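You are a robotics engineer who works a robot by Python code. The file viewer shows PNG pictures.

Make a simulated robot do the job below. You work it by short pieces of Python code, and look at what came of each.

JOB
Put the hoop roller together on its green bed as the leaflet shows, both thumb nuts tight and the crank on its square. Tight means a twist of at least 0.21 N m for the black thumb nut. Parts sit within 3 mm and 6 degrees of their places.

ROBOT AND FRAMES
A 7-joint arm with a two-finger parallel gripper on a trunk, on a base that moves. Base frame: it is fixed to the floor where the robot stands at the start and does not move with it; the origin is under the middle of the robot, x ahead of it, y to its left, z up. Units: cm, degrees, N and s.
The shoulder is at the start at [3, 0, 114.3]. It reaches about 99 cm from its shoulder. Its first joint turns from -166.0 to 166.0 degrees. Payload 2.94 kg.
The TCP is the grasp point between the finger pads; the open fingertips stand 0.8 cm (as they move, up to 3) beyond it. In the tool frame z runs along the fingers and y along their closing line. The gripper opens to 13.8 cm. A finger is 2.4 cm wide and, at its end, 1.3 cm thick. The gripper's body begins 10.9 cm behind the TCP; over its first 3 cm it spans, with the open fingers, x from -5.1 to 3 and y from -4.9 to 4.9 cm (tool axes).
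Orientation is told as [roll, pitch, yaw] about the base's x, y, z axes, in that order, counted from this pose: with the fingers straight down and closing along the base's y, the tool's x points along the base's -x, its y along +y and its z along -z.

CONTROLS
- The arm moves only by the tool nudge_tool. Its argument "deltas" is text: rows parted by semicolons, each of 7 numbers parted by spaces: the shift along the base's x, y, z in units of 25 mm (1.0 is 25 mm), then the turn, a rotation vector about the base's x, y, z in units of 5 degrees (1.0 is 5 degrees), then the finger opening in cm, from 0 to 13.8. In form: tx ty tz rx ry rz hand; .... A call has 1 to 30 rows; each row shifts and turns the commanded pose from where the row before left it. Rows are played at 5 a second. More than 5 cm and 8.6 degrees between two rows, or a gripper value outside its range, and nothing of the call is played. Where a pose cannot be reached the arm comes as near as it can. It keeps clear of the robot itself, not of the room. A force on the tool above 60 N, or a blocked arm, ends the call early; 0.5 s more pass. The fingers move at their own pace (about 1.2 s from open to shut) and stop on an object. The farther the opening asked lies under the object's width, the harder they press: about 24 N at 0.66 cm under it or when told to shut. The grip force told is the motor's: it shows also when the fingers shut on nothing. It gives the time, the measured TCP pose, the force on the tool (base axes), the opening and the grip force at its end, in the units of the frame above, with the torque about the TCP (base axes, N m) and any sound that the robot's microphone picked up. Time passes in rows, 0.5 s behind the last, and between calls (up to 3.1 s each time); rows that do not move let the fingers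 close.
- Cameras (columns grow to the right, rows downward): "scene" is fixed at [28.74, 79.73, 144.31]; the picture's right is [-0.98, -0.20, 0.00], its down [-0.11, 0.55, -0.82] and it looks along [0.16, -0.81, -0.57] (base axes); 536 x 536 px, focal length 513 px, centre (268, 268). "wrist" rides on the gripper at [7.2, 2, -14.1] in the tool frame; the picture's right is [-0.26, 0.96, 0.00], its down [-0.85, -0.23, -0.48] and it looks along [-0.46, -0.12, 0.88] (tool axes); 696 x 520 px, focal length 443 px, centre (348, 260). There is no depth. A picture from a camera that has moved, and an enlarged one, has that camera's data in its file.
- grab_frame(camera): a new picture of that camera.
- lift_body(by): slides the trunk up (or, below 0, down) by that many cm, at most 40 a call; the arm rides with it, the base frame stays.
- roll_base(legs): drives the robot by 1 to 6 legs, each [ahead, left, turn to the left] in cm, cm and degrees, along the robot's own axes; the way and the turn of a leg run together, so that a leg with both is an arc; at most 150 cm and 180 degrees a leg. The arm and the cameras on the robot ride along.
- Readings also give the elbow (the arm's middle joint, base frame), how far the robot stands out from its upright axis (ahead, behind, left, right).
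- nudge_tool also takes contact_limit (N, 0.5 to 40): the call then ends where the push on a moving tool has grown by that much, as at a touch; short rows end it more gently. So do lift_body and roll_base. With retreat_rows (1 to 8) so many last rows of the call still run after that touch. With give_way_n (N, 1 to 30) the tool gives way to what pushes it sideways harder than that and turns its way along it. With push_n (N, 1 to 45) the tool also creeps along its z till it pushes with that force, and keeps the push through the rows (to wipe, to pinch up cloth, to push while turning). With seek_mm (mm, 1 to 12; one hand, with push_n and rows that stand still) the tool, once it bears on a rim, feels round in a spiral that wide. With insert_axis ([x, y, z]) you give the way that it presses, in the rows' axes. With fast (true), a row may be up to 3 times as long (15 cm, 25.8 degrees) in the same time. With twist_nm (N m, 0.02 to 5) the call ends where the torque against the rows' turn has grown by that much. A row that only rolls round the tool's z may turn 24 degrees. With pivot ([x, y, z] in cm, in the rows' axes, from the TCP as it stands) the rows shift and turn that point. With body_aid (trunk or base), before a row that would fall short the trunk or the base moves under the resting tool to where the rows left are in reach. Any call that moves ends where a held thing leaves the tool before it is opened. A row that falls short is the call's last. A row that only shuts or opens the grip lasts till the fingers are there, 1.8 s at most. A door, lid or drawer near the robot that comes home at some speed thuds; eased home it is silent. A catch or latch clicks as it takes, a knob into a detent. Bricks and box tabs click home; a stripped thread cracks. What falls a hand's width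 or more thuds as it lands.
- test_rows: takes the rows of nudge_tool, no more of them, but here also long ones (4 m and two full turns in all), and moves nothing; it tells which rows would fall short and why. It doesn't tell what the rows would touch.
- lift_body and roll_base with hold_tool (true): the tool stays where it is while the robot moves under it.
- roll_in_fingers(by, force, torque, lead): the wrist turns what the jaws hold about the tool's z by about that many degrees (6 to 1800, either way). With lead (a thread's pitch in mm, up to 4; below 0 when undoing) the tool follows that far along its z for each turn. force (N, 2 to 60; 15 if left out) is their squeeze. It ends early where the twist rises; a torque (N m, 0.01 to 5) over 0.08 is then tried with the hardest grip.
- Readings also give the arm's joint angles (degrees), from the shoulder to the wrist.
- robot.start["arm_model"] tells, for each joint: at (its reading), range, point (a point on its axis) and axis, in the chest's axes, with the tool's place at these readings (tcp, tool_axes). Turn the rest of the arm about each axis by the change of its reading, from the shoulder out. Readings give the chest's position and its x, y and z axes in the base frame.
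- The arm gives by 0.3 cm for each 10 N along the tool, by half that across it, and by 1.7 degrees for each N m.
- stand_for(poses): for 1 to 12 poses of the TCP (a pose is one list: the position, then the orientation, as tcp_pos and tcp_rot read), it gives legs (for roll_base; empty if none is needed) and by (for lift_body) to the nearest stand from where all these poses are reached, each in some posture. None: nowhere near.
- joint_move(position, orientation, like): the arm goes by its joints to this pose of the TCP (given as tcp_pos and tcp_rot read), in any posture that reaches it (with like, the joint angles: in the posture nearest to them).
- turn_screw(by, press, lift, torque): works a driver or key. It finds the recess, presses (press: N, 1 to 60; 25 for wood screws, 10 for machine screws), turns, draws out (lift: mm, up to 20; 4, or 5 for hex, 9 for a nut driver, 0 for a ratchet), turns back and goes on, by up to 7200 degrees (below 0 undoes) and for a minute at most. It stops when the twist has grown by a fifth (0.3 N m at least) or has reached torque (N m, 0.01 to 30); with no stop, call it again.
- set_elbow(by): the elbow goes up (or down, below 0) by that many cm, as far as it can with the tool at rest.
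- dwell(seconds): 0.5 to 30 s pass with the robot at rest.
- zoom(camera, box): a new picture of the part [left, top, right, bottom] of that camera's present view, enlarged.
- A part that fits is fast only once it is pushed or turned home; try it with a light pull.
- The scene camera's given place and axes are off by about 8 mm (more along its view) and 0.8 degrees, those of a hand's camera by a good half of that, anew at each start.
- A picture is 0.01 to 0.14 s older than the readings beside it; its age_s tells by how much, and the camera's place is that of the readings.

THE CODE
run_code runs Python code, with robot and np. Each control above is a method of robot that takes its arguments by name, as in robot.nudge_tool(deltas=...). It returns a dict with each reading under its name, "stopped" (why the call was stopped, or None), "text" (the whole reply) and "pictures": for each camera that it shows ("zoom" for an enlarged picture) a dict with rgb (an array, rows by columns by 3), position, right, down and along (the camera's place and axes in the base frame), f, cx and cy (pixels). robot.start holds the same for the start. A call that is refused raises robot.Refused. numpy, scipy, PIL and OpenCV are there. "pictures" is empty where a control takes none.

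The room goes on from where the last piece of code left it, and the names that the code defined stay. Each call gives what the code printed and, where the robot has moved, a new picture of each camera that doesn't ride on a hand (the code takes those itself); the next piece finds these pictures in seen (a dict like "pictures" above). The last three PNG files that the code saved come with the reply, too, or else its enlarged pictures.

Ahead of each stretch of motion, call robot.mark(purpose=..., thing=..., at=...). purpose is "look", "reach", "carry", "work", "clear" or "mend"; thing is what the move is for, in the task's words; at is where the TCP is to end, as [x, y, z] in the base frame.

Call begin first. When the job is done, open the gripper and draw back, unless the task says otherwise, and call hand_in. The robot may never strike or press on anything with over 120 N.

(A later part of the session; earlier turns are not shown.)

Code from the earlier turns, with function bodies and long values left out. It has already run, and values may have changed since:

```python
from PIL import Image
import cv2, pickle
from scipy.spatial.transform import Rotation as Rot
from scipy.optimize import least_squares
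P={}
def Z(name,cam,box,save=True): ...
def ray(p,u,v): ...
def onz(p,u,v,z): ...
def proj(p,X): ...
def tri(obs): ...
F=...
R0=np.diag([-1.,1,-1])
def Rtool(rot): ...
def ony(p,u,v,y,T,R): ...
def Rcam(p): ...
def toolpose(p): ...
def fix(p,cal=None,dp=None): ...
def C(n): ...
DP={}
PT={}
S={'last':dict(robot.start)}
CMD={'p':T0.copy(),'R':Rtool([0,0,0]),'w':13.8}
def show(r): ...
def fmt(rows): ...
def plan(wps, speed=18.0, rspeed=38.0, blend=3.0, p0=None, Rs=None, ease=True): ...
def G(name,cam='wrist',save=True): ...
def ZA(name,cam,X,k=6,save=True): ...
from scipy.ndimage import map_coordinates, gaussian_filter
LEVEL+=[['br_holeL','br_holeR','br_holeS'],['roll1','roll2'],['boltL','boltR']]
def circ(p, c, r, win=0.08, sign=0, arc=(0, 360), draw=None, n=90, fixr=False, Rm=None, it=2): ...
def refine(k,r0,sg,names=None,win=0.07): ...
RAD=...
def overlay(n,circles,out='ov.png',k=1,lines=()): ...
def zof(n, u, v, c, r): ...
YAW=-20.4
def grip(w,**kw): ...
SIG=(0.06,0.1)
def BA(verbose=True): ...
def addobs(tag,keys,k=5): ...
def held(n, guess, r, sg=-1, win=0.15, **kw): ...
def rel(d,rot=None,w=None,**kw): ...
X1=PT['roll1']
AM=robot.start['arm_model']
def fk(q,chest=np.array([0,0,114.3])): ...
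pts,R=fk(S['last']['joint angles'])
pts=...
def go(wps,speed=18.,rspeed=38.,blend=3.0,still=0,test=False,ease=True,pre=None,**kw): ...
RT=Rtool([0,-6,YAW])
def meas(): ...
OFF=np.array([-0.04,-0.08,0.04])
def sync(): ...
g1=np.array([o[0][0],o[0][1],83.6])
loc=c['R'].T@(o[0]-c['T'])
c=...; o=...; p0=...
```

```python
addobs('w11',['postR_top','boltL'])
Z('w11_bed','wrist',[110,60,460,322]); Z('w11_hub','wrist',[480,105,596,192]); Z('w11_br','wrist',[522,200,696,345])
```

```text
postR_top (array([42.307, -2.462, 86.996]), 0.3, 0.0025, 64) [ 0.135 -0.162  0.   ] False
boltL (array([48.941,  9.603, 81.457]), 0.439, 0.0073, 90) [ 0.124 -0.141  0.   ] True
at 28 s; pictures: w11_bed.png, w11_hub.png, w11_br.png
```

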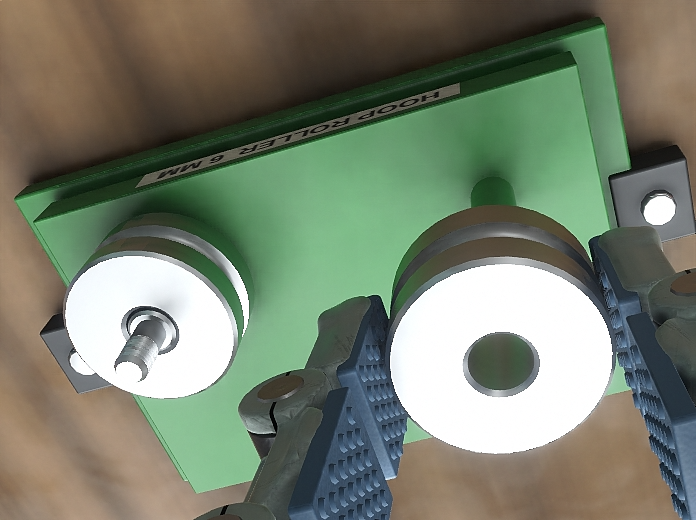

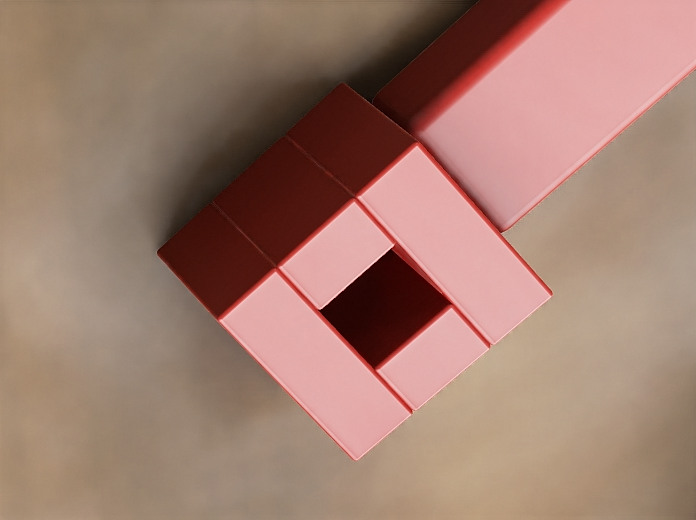

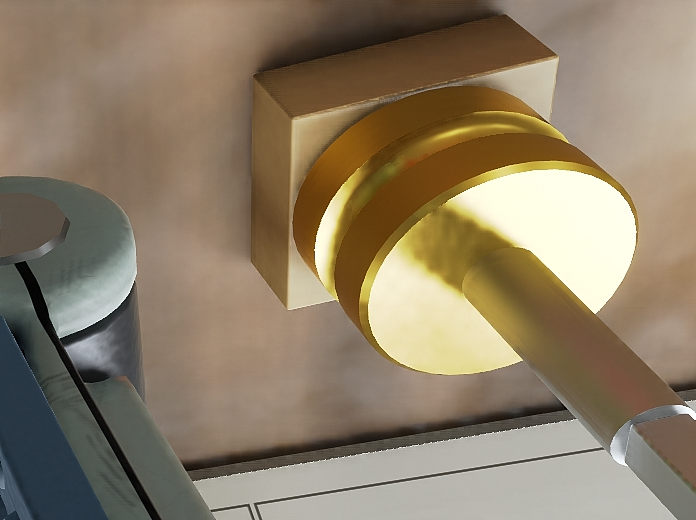

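```python
F['postR_top'].append(('w11_postR_top',*proj(C('w11_postR_top'),[42.307,-2.462,86.996])))
F['bed_nearL'].append(('w11_bed',577.5,66)); F['bed_nearR'].append(('w11_bed',33,222)); F['bed_farR'].append(('w11_bed',196.5,493))
F['crank_sq'].append(('w11_hub',385.5,308))
BA()
c=C('w11_r'); X=c['T']+c['R']@[-0.139,-0.015,1.074]
o=circ(c,X,2.1,0.1,-1); X=c['position']+(o[0]-c['position'])*2.1/o[1]; print(o,X,c['R'].T@(X-c['T']))
print('scene',circ(C('s11_r'),X,2.1,0.1,0,arc=(100,275)))
print('offset',PT['postL_top']-X, 'T-meas',c['T']-meas()[0])
```

```text
cost 23.8 w [-0.005 -0.569  0.086  0.107  0.064  0.42 ] +- [0.097 0.035 0.208 0.083 0.12  0.081] 
 s [ 0.548 -0.904  0.623  0.032 -0.682  0.024] pad [ 1.168  0.781 -2.606  7.015]
postR_top [42.142 -2.298 87.125] []
postL_top [45.356  6.322 87.126] []
hole [48.066  0.403 82.499] []
bed_nearL [43.773  9.985 82.5  ] [('w11_bed', [-0.6, -1.2])]
bed_nearR [38.533 -4.021 82.493] []
bed_farL [53.093  6.505 82.496] [('w0_bed', [-0.7, 0.9])]
bed_farR [47.85  -7.467 82.504] [('s_bed', [-1.0, 0.2])]
boltL [48.791  9.74  81.583] []
crank_sq [51.501 14.576 81.944] []
shaft_top [60.69  15.967 90.018] []
roll1 [67.686 28.75  82.705] []
nut1 [52.051 30.834 81.733] []
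br_holeL [ 32.869 -11.43   82.315] []
boltR [42.504 -7.12  81.58 ] []
br_holeR [ 29.658 -20.039  82.316] []
br_holeS [ 35.574 -17.335  82.312] []
roll2 [ 45.733 -16.171  82.706] []
roll2b [ 42.22  -23.89   82.715] []
{'w0': array([ 0.049, -0.061,  0.031, -0.075, -0.093,  0.001]), 'w1': array([-0.066, -0.004,  0.004,  0.063,  0.032,  0.016]), 'w11': array([-0.095,  0.105, -0.014,  0.028, -0.008, -0.033]), 'w2': array([ 0.01 , -0.022, -0.003, -0.01 , -0.002,  0.005]), 'w3': array([ 0.008, -0.006,  0.004, -0.001, -0.001, -0.   ]), 'w4': array([ 0.01 , -0.035,  0.013, -0.001, -0.   ,  0.   ]), 'w6': array([ 0.049,  0.07 , -0.048, -0.021,  0.026,  0.023]), 'w8': array([ 0.011, -0.016,  0.008, -0.004, -0.003, -0.   ])}
(array([45.321,  6.081, 90.796]), 2.121, 0.0025, 90) [45.244  6.125 90.937] [-0.074 -0.003  0.925]
scene (array([45.262,  6.132, 90.937]), 2.105, 0.0061, 90)
offset [ 0.112  0.196 -3.811] T-meas [-0.091 -0.188  0.099]
at 28 s; pictures: none, as the robot has not moved
```

```python
OFF=np.array([-0.03,-0.11,0.04])
sync(); p0=CMD['p'].copy()
r=go([(p0+[0.1,0.19,-1.0],RT,None),(p0+[0.1,0.19,-5.92],RT,None)],speed=4,contact_limit=8)
ZA('w12_r','wrist',PT['postL_top']-[0,0,2],2.5); ZA('s12_r','scene',PT['postL_top']-[0,0,2],6); ZA('s12_br','scene',PT['shaft_top']-[0,0,4],6)
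```

```text
time: 30.7 | tcp_pos: [45.15, 6.63, 85.89] | tcp_rot: [-0.2, -5.8, -20.5] | force: [-0.3, -0.6, -2.7] | torque: [-0.01, 0.04, 0.01] | gripper_width: 4.35 | grasp_force: 23.9 | joint angles: [-19.4, 32.4, -10.0, 122.1, 6.2, 21.0, 25.9] | joints allow a turn about the tool's z of: [200.0, -260.0] | trunk travel left (down, up): [-36.3, 9.0]
   rows 10 cmd [45.244  6.456 85.87 ] err [-0.094  0.174  0.02 ] fk err [-0.008  0.08   0.094] [-0.006  0.123 -0.038]
at 31 s; pictures: scene, w12_r.png, s12_r.png, s12_br.png
```

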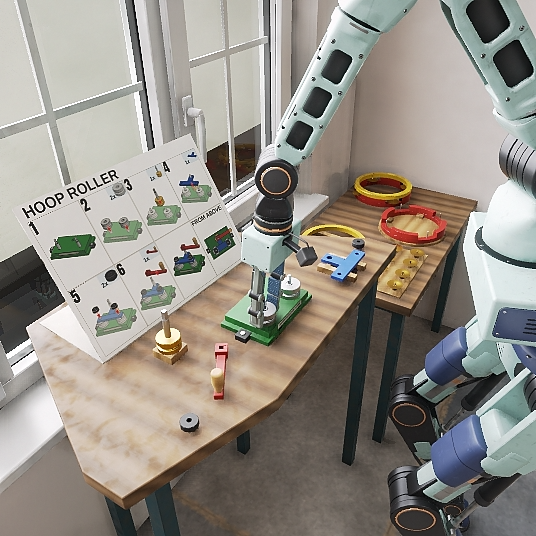

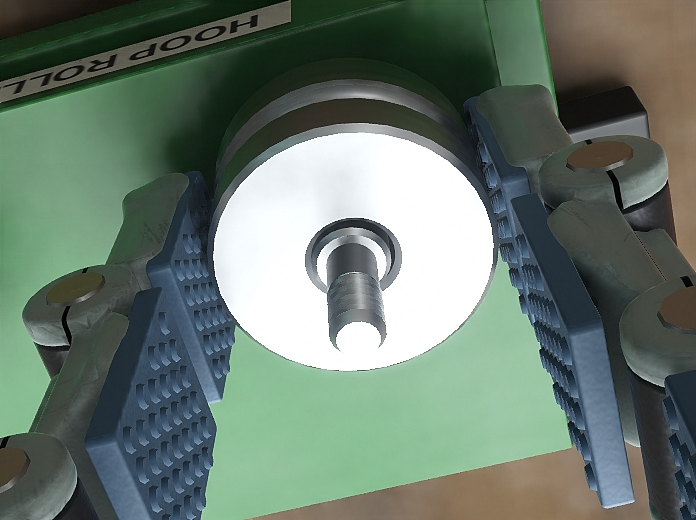

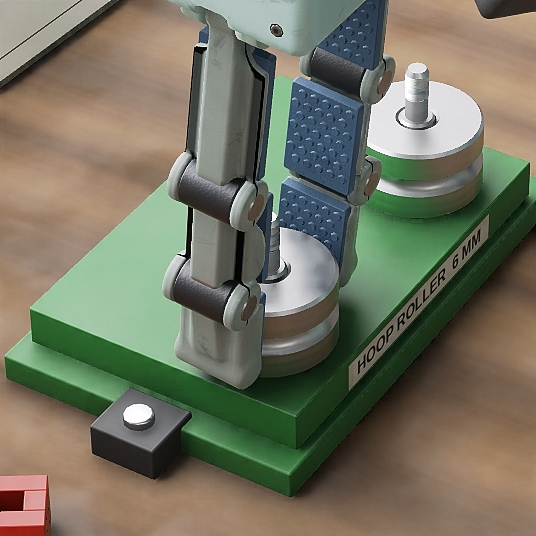

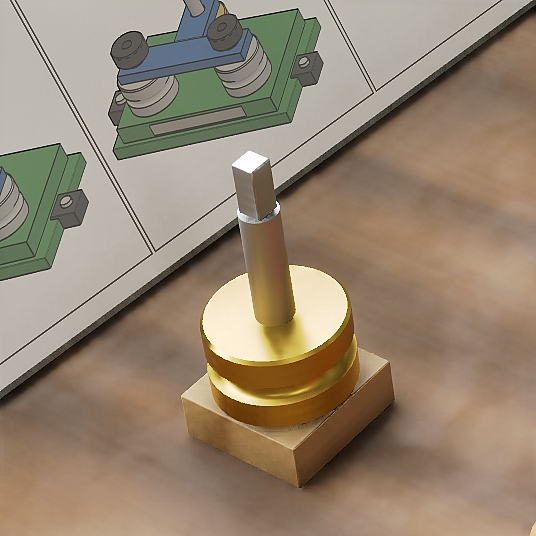

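```python
c=C('s12_r'); print('R on bed',circ(c,[*PT['postR_top'][:2],85.1],2.1,0.08,0),'L',circ(c,[*PT['postL_top'][:2],85.1],2.1,0.08,0,arc=(100,275)))
sh=PT['shaft_top']
for z in [84.3,84.5,84.7]:
    print(z,[circ(C(n),[sh[0],sh[1],z],2.1,0.15,-1,it=3) for n in ['s12_br','w11_br','w0_cr']])
c=C('s12_br')
sq=np.array([onz(c,u,v,sh[2]) for u,v in [(231,165),(249.5,149.5),(269,158),(251,174)]]); print(sq, [np.degrees(np.arctan2(*(sq[(i+1)%4]-sq[i])[1::-1])) for i in range(4)],[np.linalg.norm(sq[(i+1)%4]-sq[i]) for i in range(4)])
c=C('w11_br'); bl=np.array([onz(c,u,v,81.9) for u,v in [(292,117),(559,57),(288,310)]]); print(bl,np.degrees(np.arctan2(*(bl[2]-bl[0])[1::-1])),np.degrees(np.arctan2(*(bl[1]-bl[0])[1::-1])))
print('sq base',zof('s12_br',258,222,sh,0.57))
c=C('w11_hub'); hz=PT['crank_sq'][2]
hub=np.array([onz(c,u,v,hz) for u,v in [(218,320),(417,142),(553,293),(356,461)]]); hol=np.array([onz(c,u,v,hz) for u,v in [(319,309),(395,245),(452,306),(376,370)]])
for q in (hub,hol): print(q,q.mean(0),[round(np.degrees(np.arctan2(*(q[(i+1)%4]-q[i])[1::-1])),1) for i in range(4)],[round(np.linalg.norm(q[(i+1)%4]-q[i]),3) for i in range(4)])
```

```text
R on bed (array([42.115, -2.371, 85.1  ]), 2.099, 0.0084, 82) L (array([45.364,  6.325, 85.1  ]), 2.099, 0.0074, 83)
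84.3 [(array([60.691, 15.959, 84.3  ]), 2.101, 0.0003, 78), (array([60.715, 15.989, 84.3  ]), 2.102, 0.0002, 80), (array([60.699, 15.969, 84.3  ]), 2.105, 0.0073, 81)]
84.5 [(array([60.588, 16.167, 84.5  ]), 2.095, 0.0051, 79), (array([60.492, 15.937, 84.5  ]), 2.082, 0.0006, 80), (array([60.562, 16.018, 84.5  ]), 2.095, 0.0069, 81)]
84.7 [(array([60.727, 16.231, 84.7  ]), 2.206, 0.0553, 70), (array([60.674, 15.91 , 84.7  ]), 2.031, 0.0844, 72), (array([60.423, 16.068, 84.7  ]), 2.086, 0.0061, 81)]
[[61.17  16.248 90.018]
 [60.908 15.491 90.018]
 [60.223 15.752 90.018]
 [60.467 16.522 90.018]] [np.float64(-109.14582140096505), np.float64(159.14498368898234), np.float64(72.41542822130148), np.float64(-21.340996349290375)] [np.float64(0.8010837025767737), np.float64(0.7323844978473896), np.float64(0.8084446753201433), np.float64(0.7546389846710833)]
[[57.661 14.663 81.9  ]
 [59.243 18.726 81.9  ]
 [61.751 13.164 81.9  ]] -20.1236779161034 68.73208842093558
sq base 88.23822526331782
[[50.681 13.274 81.944]
 [50.196 15.395 81.944]
 [52.292 15.885 81.944]
 [52.79  13.761 81.944]] [51.49  14.579 81.944] [np.float64(102.9), np.float64(13.2), np.float64(-76.8), np.float64(-167.0)] [np.float64(2.176), np.float64(2.153), np.float64(2.181), np.float64(2.165)]
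[[51.142 14.073 81.944]
 [50.981 14.875 81.944]
 [51.852 15.082 81.944]
 [52.027 14.271 81.944]] [51.501 14.575 81.944] [np.float64(101.3), np.float64(13.3), np.float64(-77.8), np.float64(-167.4)] [np.float64(0.818), np.float64(0.895), np.float64(0.829), np.float64(0.907)]
at 31 s; pictures: none, as the robot has not moved
```

```python
XB=np.array([60.70,15.97,84.3])
sync(); p0=CMD['p'].copy()
robot.mark(purpose='clear',thing='second steel roller',at=list(p0+[0,0,5.5]))
r=go([(p0+[0,0,5.5],None,7.0)],speed=14,pre=6.2)
gb=XB+[0,0,0.95]
robot.mark(purpose='reach',thing='brass drive roller',at=list(gb))
sync()
r=go([([56.5,17.0,94.0],YAW,None),([gb[0],gb[1],92.5],YAW,None),(gb+[0,0,3.6],YAW,None)],speed=18,blend=3)
G('w13_full'); ZA('w13_r','wrist',XB+[0,0,2],2)
print(circ(C('w13_r'),XB,2.1,0.25,-1,it=3))
```

```text
time: 32.9 | tcp_pos: [45.18, 6.52, 91.33] | tcp_rot: [0.0, -6.0, -20.4] | force: [-0.3, -0.5, -0.1] | torque: [-0.02, -0.01, -0.02] | gripper_width: 7.0 | grasp_force: 0.0 | joint angles: [-21.3, 24.9, -12.2, 121.9, 4.4, 28.6, 27.2] | joints allow a turn about the tool's z of: [200.0, -260.0] | trunk travel left (down, up): [-36.3, 9.0]
   rows 6 cmd [45.176  6.459 91.485] err [ 0.004  0.061 -0.155] fk err [ 0.028  0.075 -0.115] [ 0.088 -0.112 -0.1  ]
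time: 35.3 | tcp_pos: [60.71, 15.98, 88.92] | tcp_rot: [-0.2, -0.4, -20.3] | force: [0.0, -0.6, 0.4] | torque: [0.0, 0.03, 0.0] | gripper_width: 7.0 | grasp_force: 0.0 | joint angles: [-20.9, 50.7, -8.4, 76.9, 7.7, 52.7, 31.0] | joints allow a turn about the tool's z of: [170.0, -240.0] | trunk travel left (down, up): [-36.3, 9.0]
   rows 10 cmd [60.7  15.97 88.85] err [0.01 0.01 0.07] fk err [0.041 0.136 0.065] [-0.291 -0.337  0.295]
(array([60.742, 15.938, 84.3  ]), 2.101, 0.0002, 81)
at 35 s; pictures: scene, w13_full.png, w13_r.png
```

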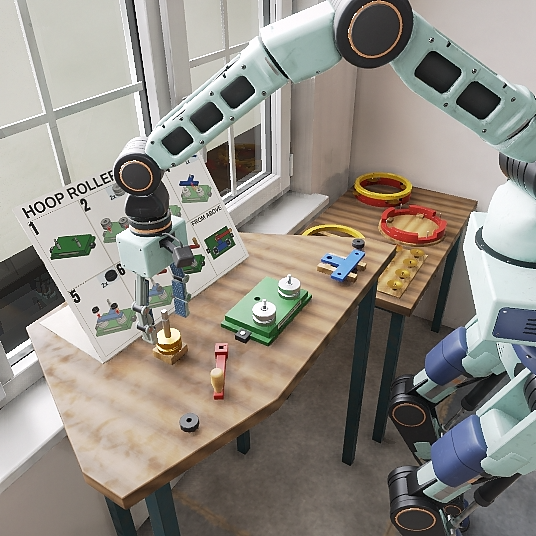

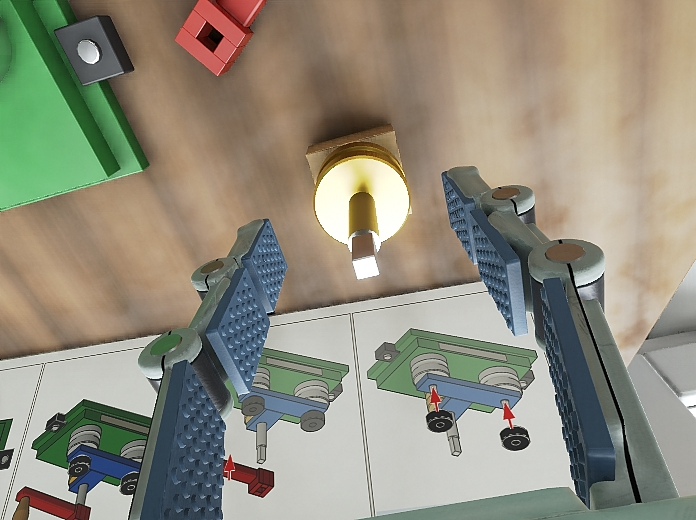

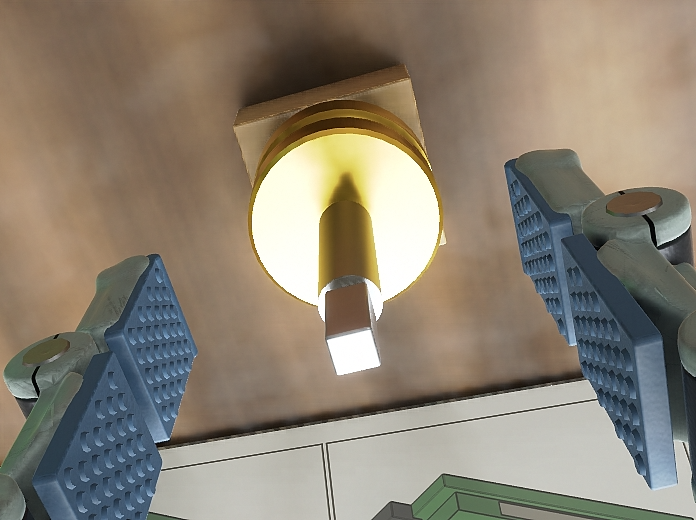

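```python
OFF=np.array([-0.04,-0.12,0.05])
def soft(g=0.3):
    p,R=meas(); CMD['p']=CMD['p']+g*(p+OFF-CMD['p'])
    e=0.5*(Rot.from_matrix(R@CMD['R'].T).as_rotvec()+Rot.from_matrix(Rtool(S['last']['tcp_rot'])@CMD['R'].T).as_rotvec())
    CMD['R']=Rot.from_rotvec(g*e).as_matrix()@CMD['R']
soft(0.85)
r=go([(gb+[0,0,0.1],YAW,6.0)],speed=7); soft()
ZA('w14_r','wrist',XB+[0,0,2],2,False); c=C('w14_r'); o=circ(c,XB,2.1,0.25,-1,it=3); loc=c['R'].T@(o[0]-c['T']); print(o,loc)
if abs(o[1]-2.1)<0.04 and o[2]<0.01 and np.hypot(*loc[:2])<0.3:
    r=grip(3.6)
    ZA('w15_r','wrist',XB+[0,0,2],2,False); h=held('w15_r',loc,2.1); print(h)
    ho=PT['hole']; d=-CMD['R']@h[0]
    robot.mark(purpose='carry',thing='brass drive roller',at=[ho[0]+d[0],ho[1]+d[1],86.1])
    p0=CMD['p'].copy()
    r=go([(p0+[0,0,7.5],None,None),([ho[0]+5,ho[1]+1.5,92.5],None,None),([ho[0]+d[0],ho[1]+d[1],90.6],None,None)],speed=13,blend=3)
    G('w16_full'); ZA('w16_r','wrist',ho+[0,0,5],2); ZA('s16_r','scene',ho+[0,0,5],6)
```

```text
time: 36.8 | tcp_pos: [60.59, 16.13, 85.32] | tcp_rot: [0.2, 0.0, -20.1] | force: [-0.3, -0.1, -0.1] | torque: [0.01, -0.02, 0.02] | gripper_width: 6.06 | grasp_force: 0.0 | joint angles: [-20.3, 54.1, -7.7, 77.0, 8.4, 49.3, 30.5] | joints allow a turn about the tool's z of: [170.0, -240.0] | trunk travel left (down, up): [-36.3, 9.0]
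   rows 6 cmd [60.7  15.97 85.35] err [-0.11  0.16 -0.03] fk err [-0.052  0.164 -0.083] [ 0.165 -0.106  0.177]
(array([60.838, 15.994, 84.3  ]), 2.096, 0.0001, 81) [-0.108  0.011  1.026]
time: 37.9 | tcp_pos: [60.63, 16.06, 85.32] | tcp_rot: [0.2, 0.0, -20.1] | force: [-0.6, -0.7, -0.1] | mean force: [-0.08, -0.17, -0.14] | torque: [-0.01, 0.0, -0.01] | gripper_width: 4.4 | grasp_force: 23.6 | joint angles: [-20.3, 54.3, -7.7, 76.7, 8.4, 49.5, 30.5] | joints allow a turn about the tool's z of: [170.0, -240.0] | trunk travel left (down, up): [-36.3, 9.0]
(array([-0.034,  0.   ,  1.048]), array([60.822, 15.946, 84.341]), (2.097, 0.0026, 80))
time: 41.1 | tcp_pos: [48.35, 0.56, 90.67] | tcp_rot: [0.1, 0.2, -20.6] | force: [0.4, 0.6, -3.9] | torque: [0.03, -0.02, -0.04] | gripper_width: 4.4 | grasp_force: 23.6 | joint angles: [-9.3, 31.0, -10.6, 111.8, 9.0, 38.1, 13.7] | joints allow a turn about the tool's z of: [200.0, -240.0] | trunk travel left (down, up): [-36.3, 9.0]
   rows 14 cmd [48.033  0.414 90.6  ] err [0.317 0.146 0.07 ] fk err [0.234 0.125 0.094] [ 0.049  0.153 -0.308]
at 41 s; pictures: scene, w16_full.png, w16_r.png, s16_r.png
```

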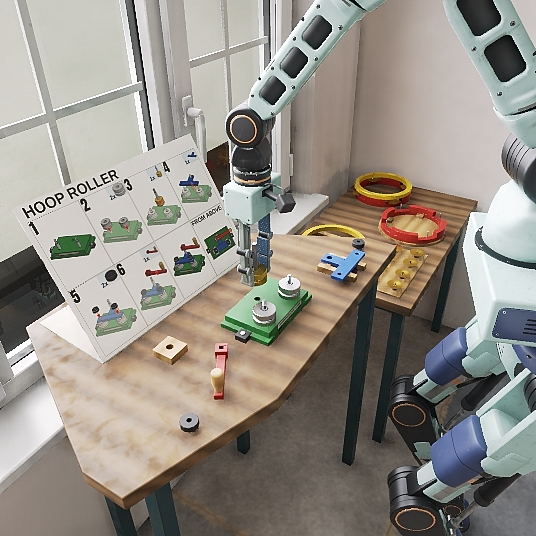

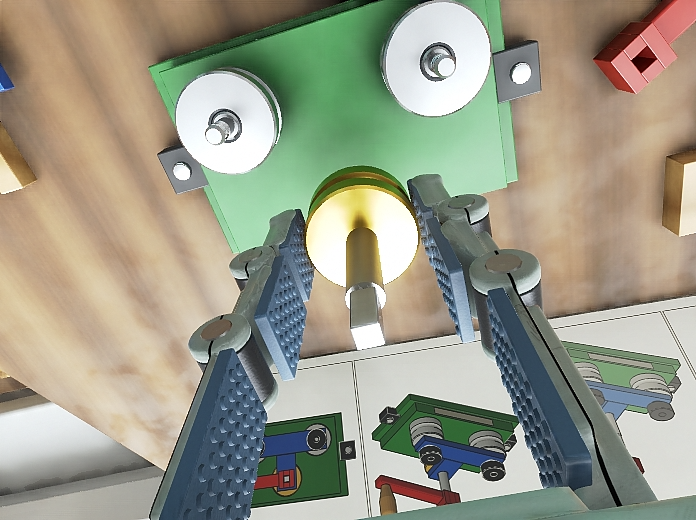

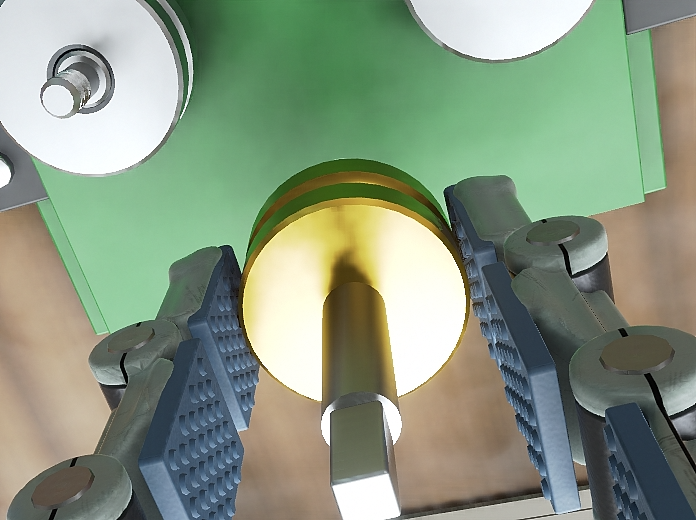

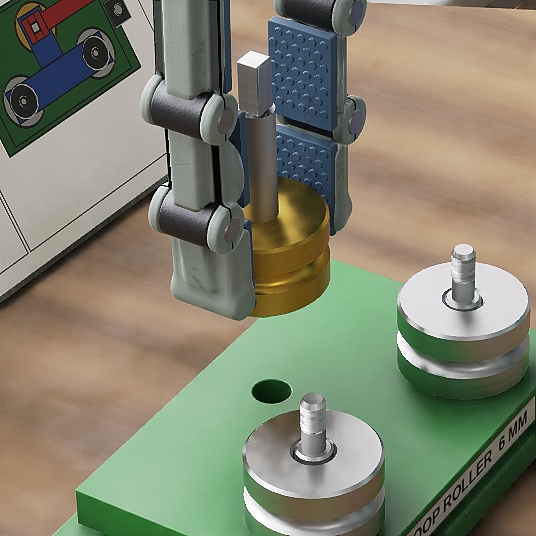

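```python
addobs('w16',['postR_top','postL_top','boltL','boltR'])
F['bed_farL'].append(('w16_r',644,202.5))
F['brass0']=[(n,*proj(C(n),circ(C(n),XB,2.1,0.2,-1,it=3)[0])) for n in ['s12_br','w11_br','w0_cr','w13_r','w14_r']]; RAD['brass0']=(2.1,-1)
BA(False)
h=held('w16_r',[0,0,1.04],2.1); print(h); c=C('w16_r'); print('z',c['R'][:,2],'T-meas',c['T']-meas()[0])
print('scene',circ(C('s16_r'),h[1]-[0,0,2.5],2.2,0.12,0,arc=(100,200),fixr=True))
print('offset',PT['hole']-h[1])
def quad(p,c,half,yaw,win=0.08,sign=0,Rm=None,it=3,frac=0.75,sides=(0,1,2,3),draw=None):
    # fit a level rectangle: centre, half sizes, yaw
    c=np.array(c,float); half=np.array([half,half] if np.isscalar(half) else half,float); Rm=np.eye(3) if Rm is None else Rm
    im=gaussian_filter(p['rgb'].astype(float),(0.8,0.8,0))
    for _ in range(it):
        Q=[];Sd=[]
        for s in sides:
            a=np.radians(yaw+90*s); nrm=np.array([np.cos(a),np.sin(a),0]); t=np.array([-nrm[1],nrm[0],0])
            tt=np.linspace(-frac,frac,21)*half[1-s%2]; rr=np.linspace(-win,win,41)+half[s%2]
            L=tt[:,None,None]*t+rr[None,:,None]*nrm; uv=proj(p,c+L@Rm.T)
            I=np.stack([map_coordinates(im[...,k],[uv[...,1]-0.5,uv[...,0]-0.5],order=1,mode='nearest') for k in range(3)],-1)
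            g=np.gradient(gaussian_filter(I,(0,1.5,0),mode='nearest'),axis=1); g=np.linalg.norm(g,axis=-1) if sign==0 else sign*g.sum(-1)
            k=g.argmax(1); Q.append(L[np.arange(21),k]); Sd+=[s]*21
        Q=np.concatenate(Q); Sd=np.array(Sd)
        def f(x):
            a=np.radians(x[2]+90*Sd); return np.r_[(Q[:,0]-x[0])*np.cos(a)+(Q[:,1]-x[1])*np.sin(a)-x[3+Sd%2],0.02*(x[3:]-half)]
        s=least_squares(f,[0,0,yaw,*half],loss='soft_l1',f_scale=0.005); pts=c+Q@Rm.T
        c=c+Rm@[*s.x[:2],0]; yaw=s.x[2]; half=s.x[3:]; win=max(win*0.6,0.03)
    if draw is not None:
        for u,v in proj(p,pts): cv2.circle(draw,(int(u),int(v)),1,(0,255,0),-1)
    return c,half,round(yaw,2),round(float(np.median(np.abs(s.fun))),4)
top=h[1]+[0,0,5.72]
ZA('w16_sq','wrist',top,6)
im=P['w16_sq']['rgb'].copy(); print(quad(C('w16_sq'),top,0.39,YAW,0.12,-1,draw=im),top); Image.fromarray(im).save('w16_sq.png')
print(quad(C('s16_r'),top,0.39,YAW,0.12,-1))
```

```text
postR_top (array([42.082, -2.323, 87.125]), 0.3, 0.0023, 90) [-0.06  -0.026  0.   ] True
postL_top (array([45.3  ,  6.321, 87.126]), 0.3, 0.0024, 90) [-0.056 -0.001  0.   ] True
boltL (array([48.749,  9.751, 81.583]), 0.434, 0.0054, 90) [-0.042  0.011  0.   ] True
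boltR (array([42.457, -7.141, 81.58 ]), 0.437, 0.0062, 90) [-0.048 -0.021  0.   ] True
cost 27.2 w [-0.016 -0.557  0.155  0.14  -0.005  0.473] +- [0.092 0.032 0.195 0.072 0.11  0.071] 
 s [ 0.553 -0.86   0.583  0.025 -0.748 -0.009] pad [ 1.164  0.785 -2.587  6.991]
(array([-0.058, -0.001,  1.097]), array([48.303,  0.382, 89.619]), (2.092, 0.0026, 79))
z [-0.  0. -1.] T-meas [-0.047 -0.143  0.018]
scene (array([48.306,  0.403, 87.119]), 2.2, 0.0062, 90)
offset [-0.194 -0.001 -7.169]
(array([48.322,  0.396, 95.339]), array([0.359, 0.377]), np.float64(-20.87), 0.0003) [48.303  0.382 95.339]
(array([48.35 ,  0.456, 95.339]), array([0.36 , 0.401]), np.float64(-20.8), 0.005)
at 41 s; pictures: w16_sq.png
```

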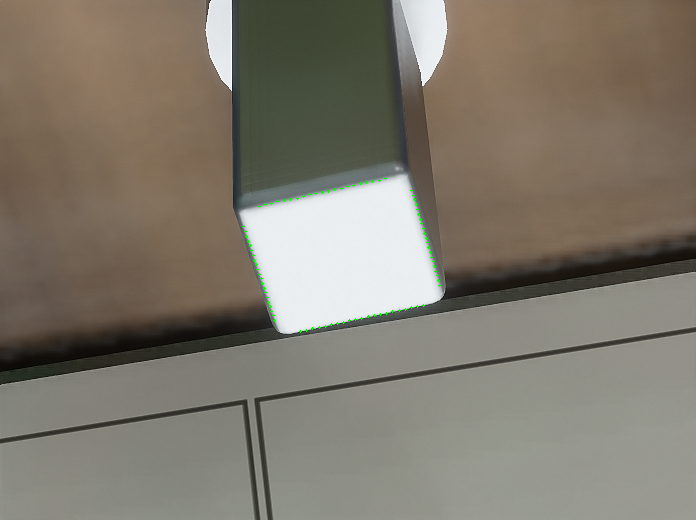

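```python
def locate(tag,keys,verbose=False):
    # place this wrist pose against known features of the bed
    obs=[]; DP.pop(tag,None); first=None
    for key in keys:
        n=f'{tag}_{key}'; ZA(n,'wrist',PT[key],5,False); r0,sg=RAD[key]
        try: o=circ(C(n),PT[key],r0,0.2,sg,it=3,fixr=True); o=circ(C(n),o[0],r0,0.05,sg)
        except Exception: continue
        good=abs(o[1]-r0)<0.02 and o[2]<0.009 and o[3]>60
        if verbose or not good: print(key,o,o[0]-PT[key],good)
        if good: obs.append((n,key,proj(C(n),o[0])))
    f=lambda d:np.concatenate([d[:3]/SIG[0],d[3:]/SIG[1]]+[(proj(fix(P[n],dp=d),PT[k])-uv)/0.8 for n,k,uv in obs])
    s=least_squares(f,np.zeros(6),loss='soft_l1',f_scale=2); DP[tag]=s.x; print('located with',len(obs),s.x,'res',np.abs(s.fun[6:]).max(initial=0).round(1))
BEDK=['postR_top','postL_top','boltL','boltR']
soft()
r=rel([-0.17,0,-2.6],YAW,speed=5)
locate('w17',BEDK); ZA('w17_r','wrist',PT['hole']+[0,0,4],2); h=held('w17_r',[-0.05,0,1.08],2.1); off=PT['hole']-h[1]; print(h,off)
print(P['w17_r']['position'],P['w17_boltL']['position'])
ZA('s17_r','scene',PT['hole']+[0,0,4],6); print('scene',circ(C('s17_r'),h[1]-[0,0,2.5],2.2,0.12,0,arc=(100,200),fixr=True))
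if np.hypot(*off[:2])<0.2:
    p0=CMD['p'].copy()
    r=go([(p0+[off[0],off[1],-0.3],None,None),(p0+[off[0],off[1],off[2]+2.6-0.1],None,None)],speed=2.5,contact_limit=8,blend=0.2)
    ZA('w18_r','wrist',PT['hole']+[0,0,3],2); ZA('s18_r','scene',PT['hole']+[0,0,3],6); print(held('w18_r',[-0.05,0,1.08],2.1))
```

```text
time: 42.6 | tcp_pos: [47.96, 0.56, 87.85] | tcp_rot: [0.0, 0.3, -20.6] | force: [0.0, -1.0, -3.0] | torque: [0.0, 0.05, 0.02] | gripper_width: 4.4 | grasp_force: 23.8 | joint angles: [-8.6, 34.0, -9.7, 112.6, 9.9, 34.3, 13.0] | joints allow a turn about the tool's z of: [200.0, -240.0] | trunk travel left (down, up): [-36.3, 9.0]
   rows 6 cmd [47.93   0.417 88.045] err [ 0.03   0.143 -0.195] fk err [ 0.088  0.159 -0.071] [ 0.152  0.126 -0.289]
located with 4 [-0.035 -0.04   0.044 -0.021  0.035 -0.011] res 0.2
(array([-0.06 , -0.001,  1.101]), array([47.975,  0.435, 86.863]), (2.097, 0.0027, 80)) [ 0.133 -0.053 -4.413]
[ 42.02   4.92 102.03] [ 42.02   4.92 102.03]
scene (array([47.969,  0.432, 84.363]), 2.2, 0.0106, 90)
time: 44.3 | tcp_pos: [48.15, 0.5, 86.09] | tcp_rot: [0.1, 0.2, -20.6] | force: [0.6, 1.3, -0.8] | torque: [0.03, -0.05, -0.01] | gripper_width: 4.4 | grasp_force: 23.7 | joint angles: [-7.9, 36.4, -9.0, 112.5, 10.5, 32.0, 12.3] | joints allow a turn about the tool's z of: [200.0, -240.0] | trunk travel left (down, up): [-36.3, 9.0]
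   rows 7 cmd [48.063  0.364 86.132] err [ 0.087  0.136 -0.042] fk err [-0.002  0.144 -0.025] [ 0.213  0.135 -0.217]
(array([-0.049,  0.001,  1.087]), array([48.222,  0.255, 85.028]), (2.099, 0.0027, 79))
at 44 s; pictures: scene, s17_r.png, w18_r.png, s18_r.png
```

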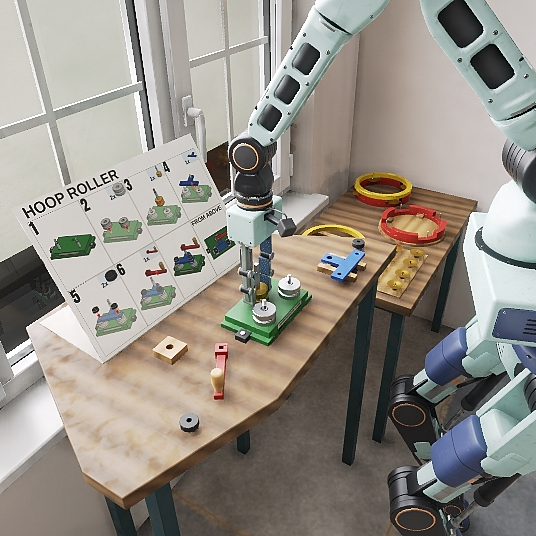

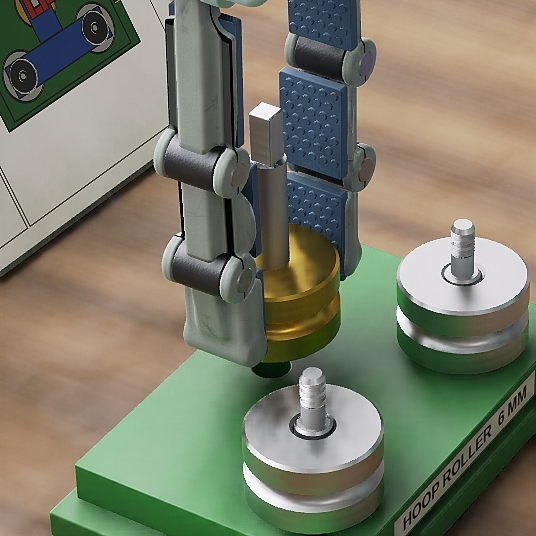

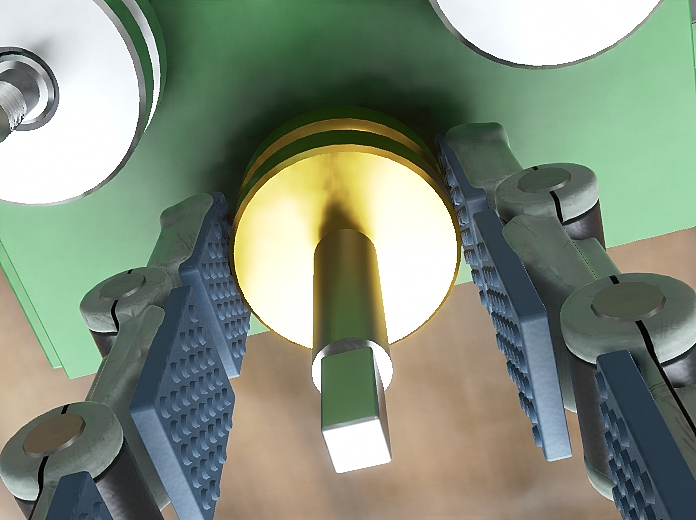

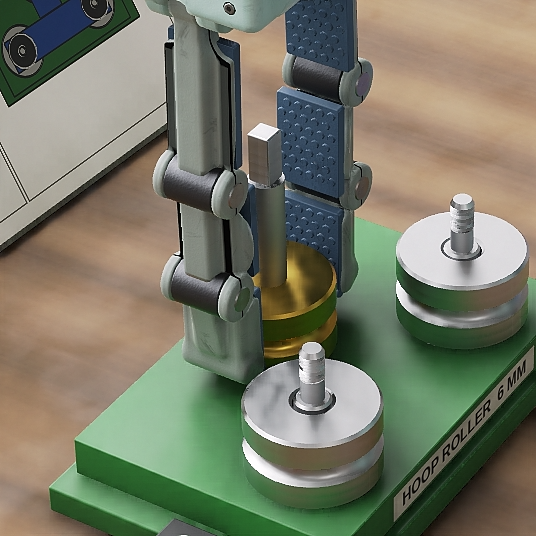

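```python
BM=(PT['br_holeL']+PT['br_holeR'])/2; ey=PT['br_holeL']-PT['br_holeR']; ey[2]=0; ey/=np.linalg.norm(ey); ex=np.array([ey[1],-ey[0],0]); RB=np.stack([ex,ey,[0,0,1]],1)
print(BM,np.degrees(np.arctan2(ex[1],ex[0])),RB.T@(PT['br_holeS']-BM))
PM=(PT['postL_top']+PT['postR_top'])/2; fy=PT['postL_top']-PT['postR_top']; fy[2]=0; fy/=np.linalg.norm(fy); fx=np.array([fy[1],-fy[0],0]); RP=np.stack([fx,fy,[0,0,1]],1)
print(PM,np.degrees(np.arctan2(fx[1],fx[0])),RP.T@(PT['hole']-PM))
c=C('w1_br')
for uv in [(519,110),(562,252),(219,292),(349,279),(303,499),(425,487)]: print(uv,RB.T@(onz(c,*uv,BM[2])-BM))
for a,b in [((577,244),(213,377)),((535,104),(281,399)),((520,466),(133,302)),((542,445),(133,333)),((464,472),(149,285)),((371,35),(356,372))]:
    X,e=tri([(c,*a),(C('s_br'),*b)]); print(a,RB.T@(X-BM),e)
for uv in [(247,494),(66,73),(130,64),(306,42),(398,352),(402,366),(416,408),(378,301)]: print(uv,RB.T@(onz(c,*uv,BM[2]-0.8)-BM))
ZA('s18_n2','scene',[29,-24,81.5],6); print(onz(C('s_br'),378,158,PT['nut1'][2]))
```

```text
[ 31.287 -15.742  82.26 ] -20.500743154444393 [ 4.601  0.002 -0.002]
[43.782  2.    87.081] -20.491066157317256 [ 4.619 -0.001 -4.631]
(519, 110) [-1.374  5.988  0.   ]
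(562, 252) [1.385 5.959 0.   ]
(219, 292) [ 1.398 -1.362  0.   ]
(349, 279) [1.435 1.417 0.   ]
(303, 499) [ 5.957 -1.408  0.   ]
(425, 487) [5.981 1.365 0.   ]
(577, 244) [ 1.371  5.927 -0.836] [0.033, 0.033]
(535, 104) [-1.375  6.022 -0.724] [0.014, 0.014]
(520, 466) [ 5.972  3.172 -0.801] [0.007, 0.007]
(542, 445) [ 5.957  3.085 -2.24 ] [0.013, 0.013]
(464, 472) [ 5.966  1.895 -0.777] [0.006, 0.006]
(371, 35) [-2.986  3.257 -0.657] [0.002, 0.002]
(247, 494) [ 5.947 -3.156 -0.8  ]
(66, 73) [-2.974 -3.129 -0.8  ]
(130, 64) [-2.994 -1.785 -0.8  ]
(306, 42) [-2.999  1.855 -0.8  ]
(398, 352) [ 3.192  1.405 -0.8  ]
(402, 366) [ 3.498  1.379 -0.8  ]
(416, 408) [ 4.437  1.345 -0.8  ]
(378, 301) [ 2.086  1.382 -0.8  ]
[ 29.674 -26.365  81.679]
at 44 s; pictures: s18_n2.png
```

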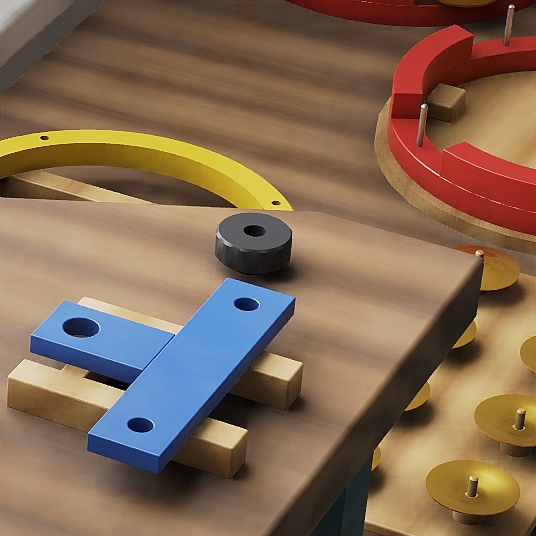

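```python
YAW=-20.5
soft(); p0=CMD['p'].copy()
robot.mark(purpose='clear',thing='brass drive roller',at=list(p0+[0,0,9]))
r=go([(p0+[0,0,9],YAW,6.0)],speed=16,pre=6.0); soft()
GX=2.85
gbr=BM+RB@[GX,0,2.55]
robot.mark(purpose='reach',thing='blue bridge',at=list(gbr))
r=go([([43,-7,95],YAW,5.5),(gbr+[0.5,1,6],YAW,4.4),(gbr+[0,0,2.0],YAW,4.4)],speed=18,blend=4); soft()
G('w19_full'); ZA('w19_r','wrist',BM+RB@[2,0,1],2.5); ZA('s19_r','scene',BM+RB@[2,0,1],6)
```

```text
time: 46.5 | tcp_pos: [48.14, 0.57, 95.03] | tcp_rot: [0.2, 0.1, -20.6] | force: [1.0, 0.2, -0.1] | torque: [0.03, 0.03, 0.01] | gripper_width: 6.03 | grasp_force: 0.0 | joint angles: [-9.9, 25.8, -11.4, 111.1, 7.4, 43.9, 14.9] | joints allow a turn about the tool's z of: [200.0, -240.0] | trunk travel left (down, up): [-36.3, 9.0]
   rows 7 cmd [48.06   0.371 95.14 ] err [ 0.08   0.199 -0.11 ] fk err [-0.018  0.105 -0.034] [ 0.19   0.119 -0.153]
time: 48.9 | tcp_pos: [34.02, -16.5, 86.78] | tcp_rot: [-0.1, -0.1, -20.4] | force: [0.3, -0.3, 0.8] | torque: [0.03, -0.01, 0.0] | gripper_width: 4.52 | grasp_force: 0.1 | joint angles: [17.9, 26.6, -11.2, 132.0, 12.8, 22.3, -19.3] | joints allow a turn about the tool's z of: [240.0, -220.0] | trunk travel left (down, up): [-36.3, 9.0]
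   rows 10 cmd [ 33.957 -16.741  86.81 ] err [ 0.063  0.241 -0.03 ] fk err [ 0.043  0.167 -0.128] [-0.166  0.048 -0.015]
at 49 s; pictures: scene, w19_full.png, w19_r.png, s19_r.png
```

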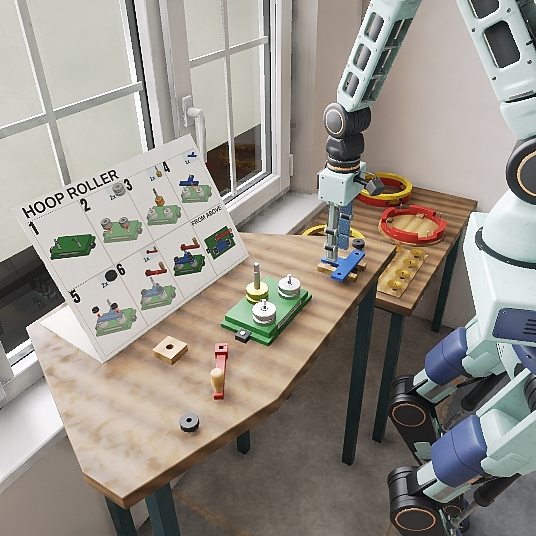

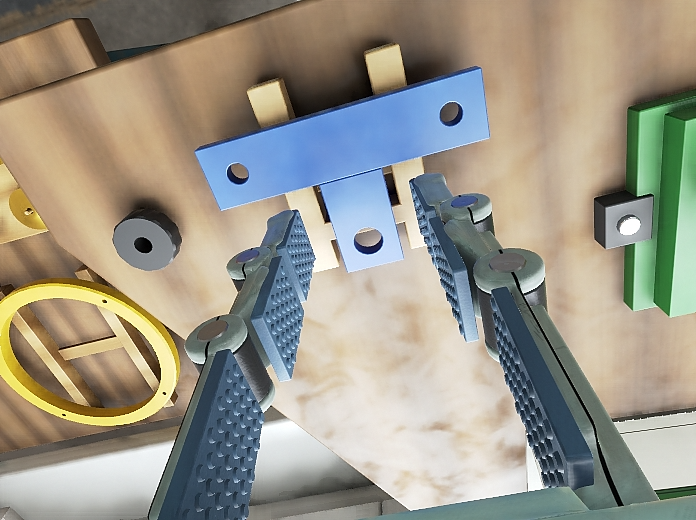

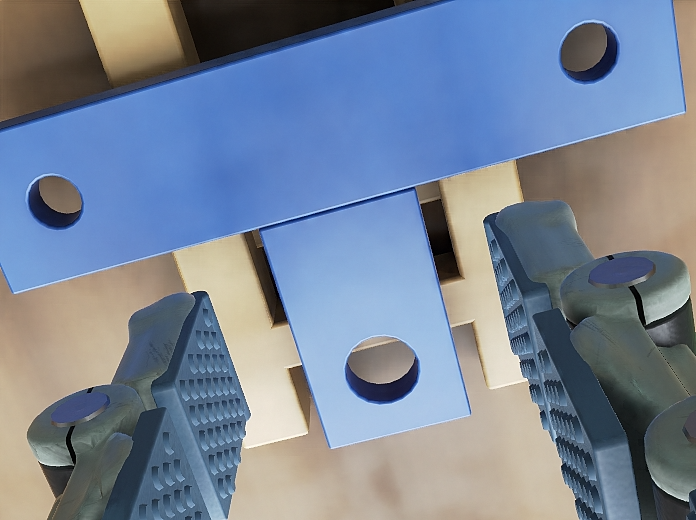

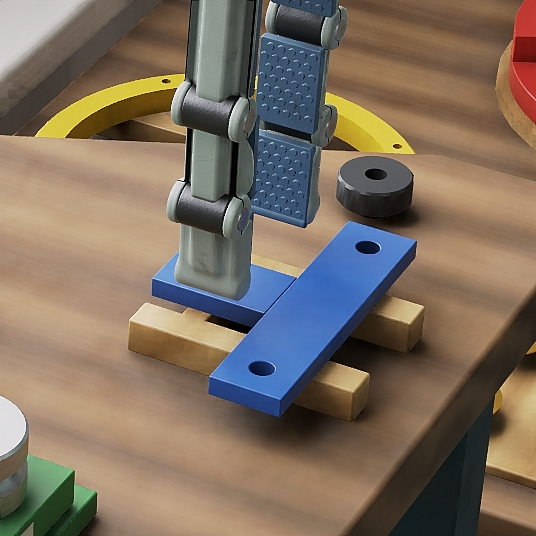

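```python
PT['nut2']=onz(C('s19_r'),375,175,PT['nut1'][2]); F['nut2']=[('s19_r',375,175)]; refine('nut2',0.43,1); LEVEL.append(['nut1','nut2'])
addobs('w19',['br_holeL','br_holeR','br_holeS','boltR','nut2'])
BA(False)
c=C('w19_r')
X,e=tri([(c,207,292),(C('s19_r'),306.5,228)]); print('tip corner',X,c['R'].T@(X-c['T']),e)
for u,v,s in [(207,292,-1),(251,416,-1),(483,221,1),(513,352,1)]: print(ony(c,u,v,s*2.3,c['T'],c['R']))
print(ony(C('s19_r'),306.5,228,-2.3,c['T'],c['R']))
BM=(PT['br_holeL']+PT['br_holeR'])/2
print('T',c['T'],'bridge in tool',[c['R'].T@(PT[k]-c['T']) for k in ['br_holeL','br_holeR','br_holeS']],'T-meas',c['T']-meas()[0],'CMD',CMD['p'])
print({k:PT[k] for k in ['postR_top','postL_top','hole','nut1','nut2','br_holeL']})
ZA('w19_n2','wrist',PT['nut2'],5); ZA('w19_tip','wrist',c['T']+c['R']@[0,-2.3,2.5],6)
```

```text
br_holeL (array([ 32.906, -11.473,  82.26 ]), 0.479, 0.0036, 90) [ 0.009 -0.036  0.   ] True
br_holeR (array([ 29.676, -20.11 ,  82.26 ]), 0.481, 0.0029, 90) [-0.002 -0.063  0.   ] True
br_holeS (array([ 35.602, -17.405,  82.258]), 0.701, 0.0038, 90) [ 0.005 -0.053  0.   ] True
boltR (array([42.557, -7.161, 81.523]), 0.439, 0.008, 90) [ 0.015 -0.021  0.   ] False
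nut2 (array([ 29.654, -26.447,  81.679]), 0.436, 0.0002, 90) [-0.045 -0.13   0.   ] True
cost 27.8 w [-0.013 -0.553  0.155  0.155 -0.014  0.466] +- [0.092 0.031 0.194 0.068 0.106 0.067] 
 s [ 0.561 -0.859  0.588  0.022 -0.735 -0.006] pad [ 1.164  0.785 -2.587  6.992]
tip corner [ 31.999 -18.432  83.917] [ 1.251 -2.299  2.845] [0.051, 0.051]
[ 1.187 -2.3    2.874]
[-1.179 -2.3    2.854]
[0.933 2.3   3.493]
[-1.386  2.3    3.234]
[ 1.302 -2.3    2.854]
T [ 33.965 -16.702  86.761] bridge in tool [array([2.855, 4.564, 4.468]), array([ 2.86 , -4.645,  4.506]), array([-1.744, -0.044,  4.513])] T-meas [-0.042 -0.154  0.038] CMD [ 33.96  -16.719  86.799]
{'postR_top': array([42.172, -2.315, 87.086]), 'postL_top': array([45.391,  6.304, 87.085]), 'hole': array([48.108,  0.375, 82.453]), 'nut1': array([52.115, 30.818, 81.678]), 'nut2': array([ 29.659, -26.408,  81.677]), 'br_holeL': array([ 32.897, -11.447,  82.267])}
at 49 s; pictures: w19_n2.png, w19_tip.png
```

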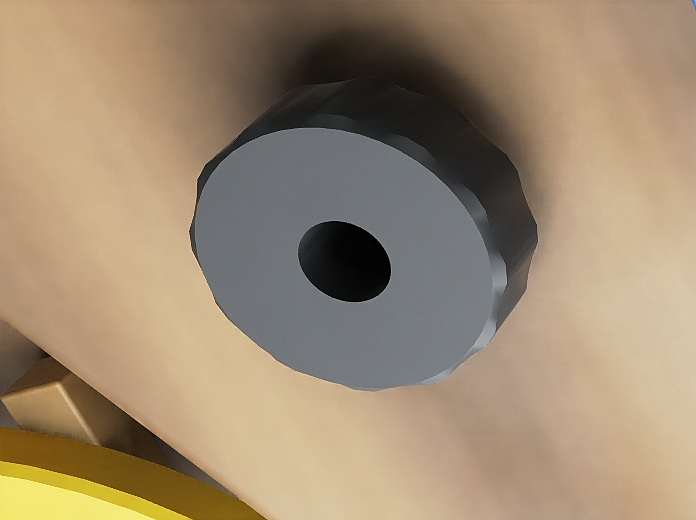

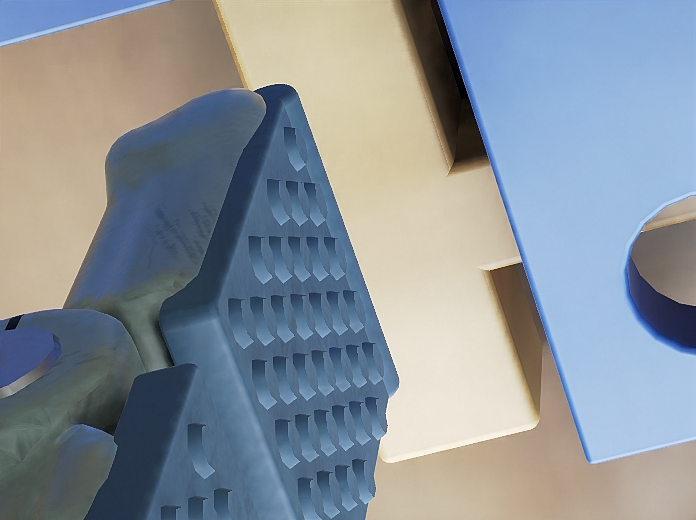

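```python
gbr=BM+RB@[GX,0,0]; gbr[2]=84.58
r=go([(gbr,YAW,3.9)],speed=4,contact_limit=4); soft()
if not r['stopped']:
    r=grip(1.6)
ZA('w20_r','wrist',BM+RB@[2,0,1],2); ZA('s20_r','scene',BM+RB@[2,0,1],6)
c=C('w20_r'); BH={}
for k in ['br_holeL','br_holeR','br_holeS']:
    o=circ(c,PT[k],RAD[k][0],0.15,1,it=3); BH[k]=c['R'].T@(o[0]-c['T']); print(k,o,BH[k])
```

```text
time: 50.6 | tcp_pos: [34.03, -16.66, 84.48] | tcp_rot: [-0.2, 0.0, -20.3] | force: [-0.6, -0.4, 0.3] | torque: [0.01, 0.02, 0.05] | gripper_width: 3.81 | grasp_force: 0.1 | joint angles: [19.5, 30.2, -9.4, 131.7, 14.0, 18.9, -20.5] | joints allow a turn about the tool's z of: [240.0, -230.0] | trunk travel left (down, up): [-36.3, 9.0]
   rows 6 cmd [ 33.957 -16.76   84.58 ] err [ 0.073  0.1   -0.1  ] fk err [ 0.103  0.132 -0.094] [-0.22   0.055  0.082]
time: 51.1 | tcp_pos: [34.03, -16.65, 84.49] | tcp_rot: [-0.2, -0.1, -20.3] | force: [1.2, 0.9, 0.1] | mean force: [-0.02, -0.01, 0.32] | torque: [0.12, -0.02, -0.02] | gripper_width: 2.82 | grasp_force: 24.1 | joint angles: [19.5, 30.2, -9.4, 131.7, 14.0, 18.9, -20.6] | joints allow a turn about the tool's z of: [240.0, -230.0] | trunk travel left (down, up): [-36.3, 9.0]
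br_holeL (array([ 32.994, -11.5  ,  82.267]), 0.472, 0.0001, 90) [2.889 4.607 2.289]
br_holeR (array([ 29.742, -20.109,  82.256]), 0.473, 0.0004, 90) [ 2.924 -4.595  2.34 ]
br_holeS (array([ 35.679, -17.434,  82.255]), 0.693, 0.0074, 90) [-1.702 -0.012  2.342]
at 51 s; pictures: scene, w20_r.png, s20_r.png
```

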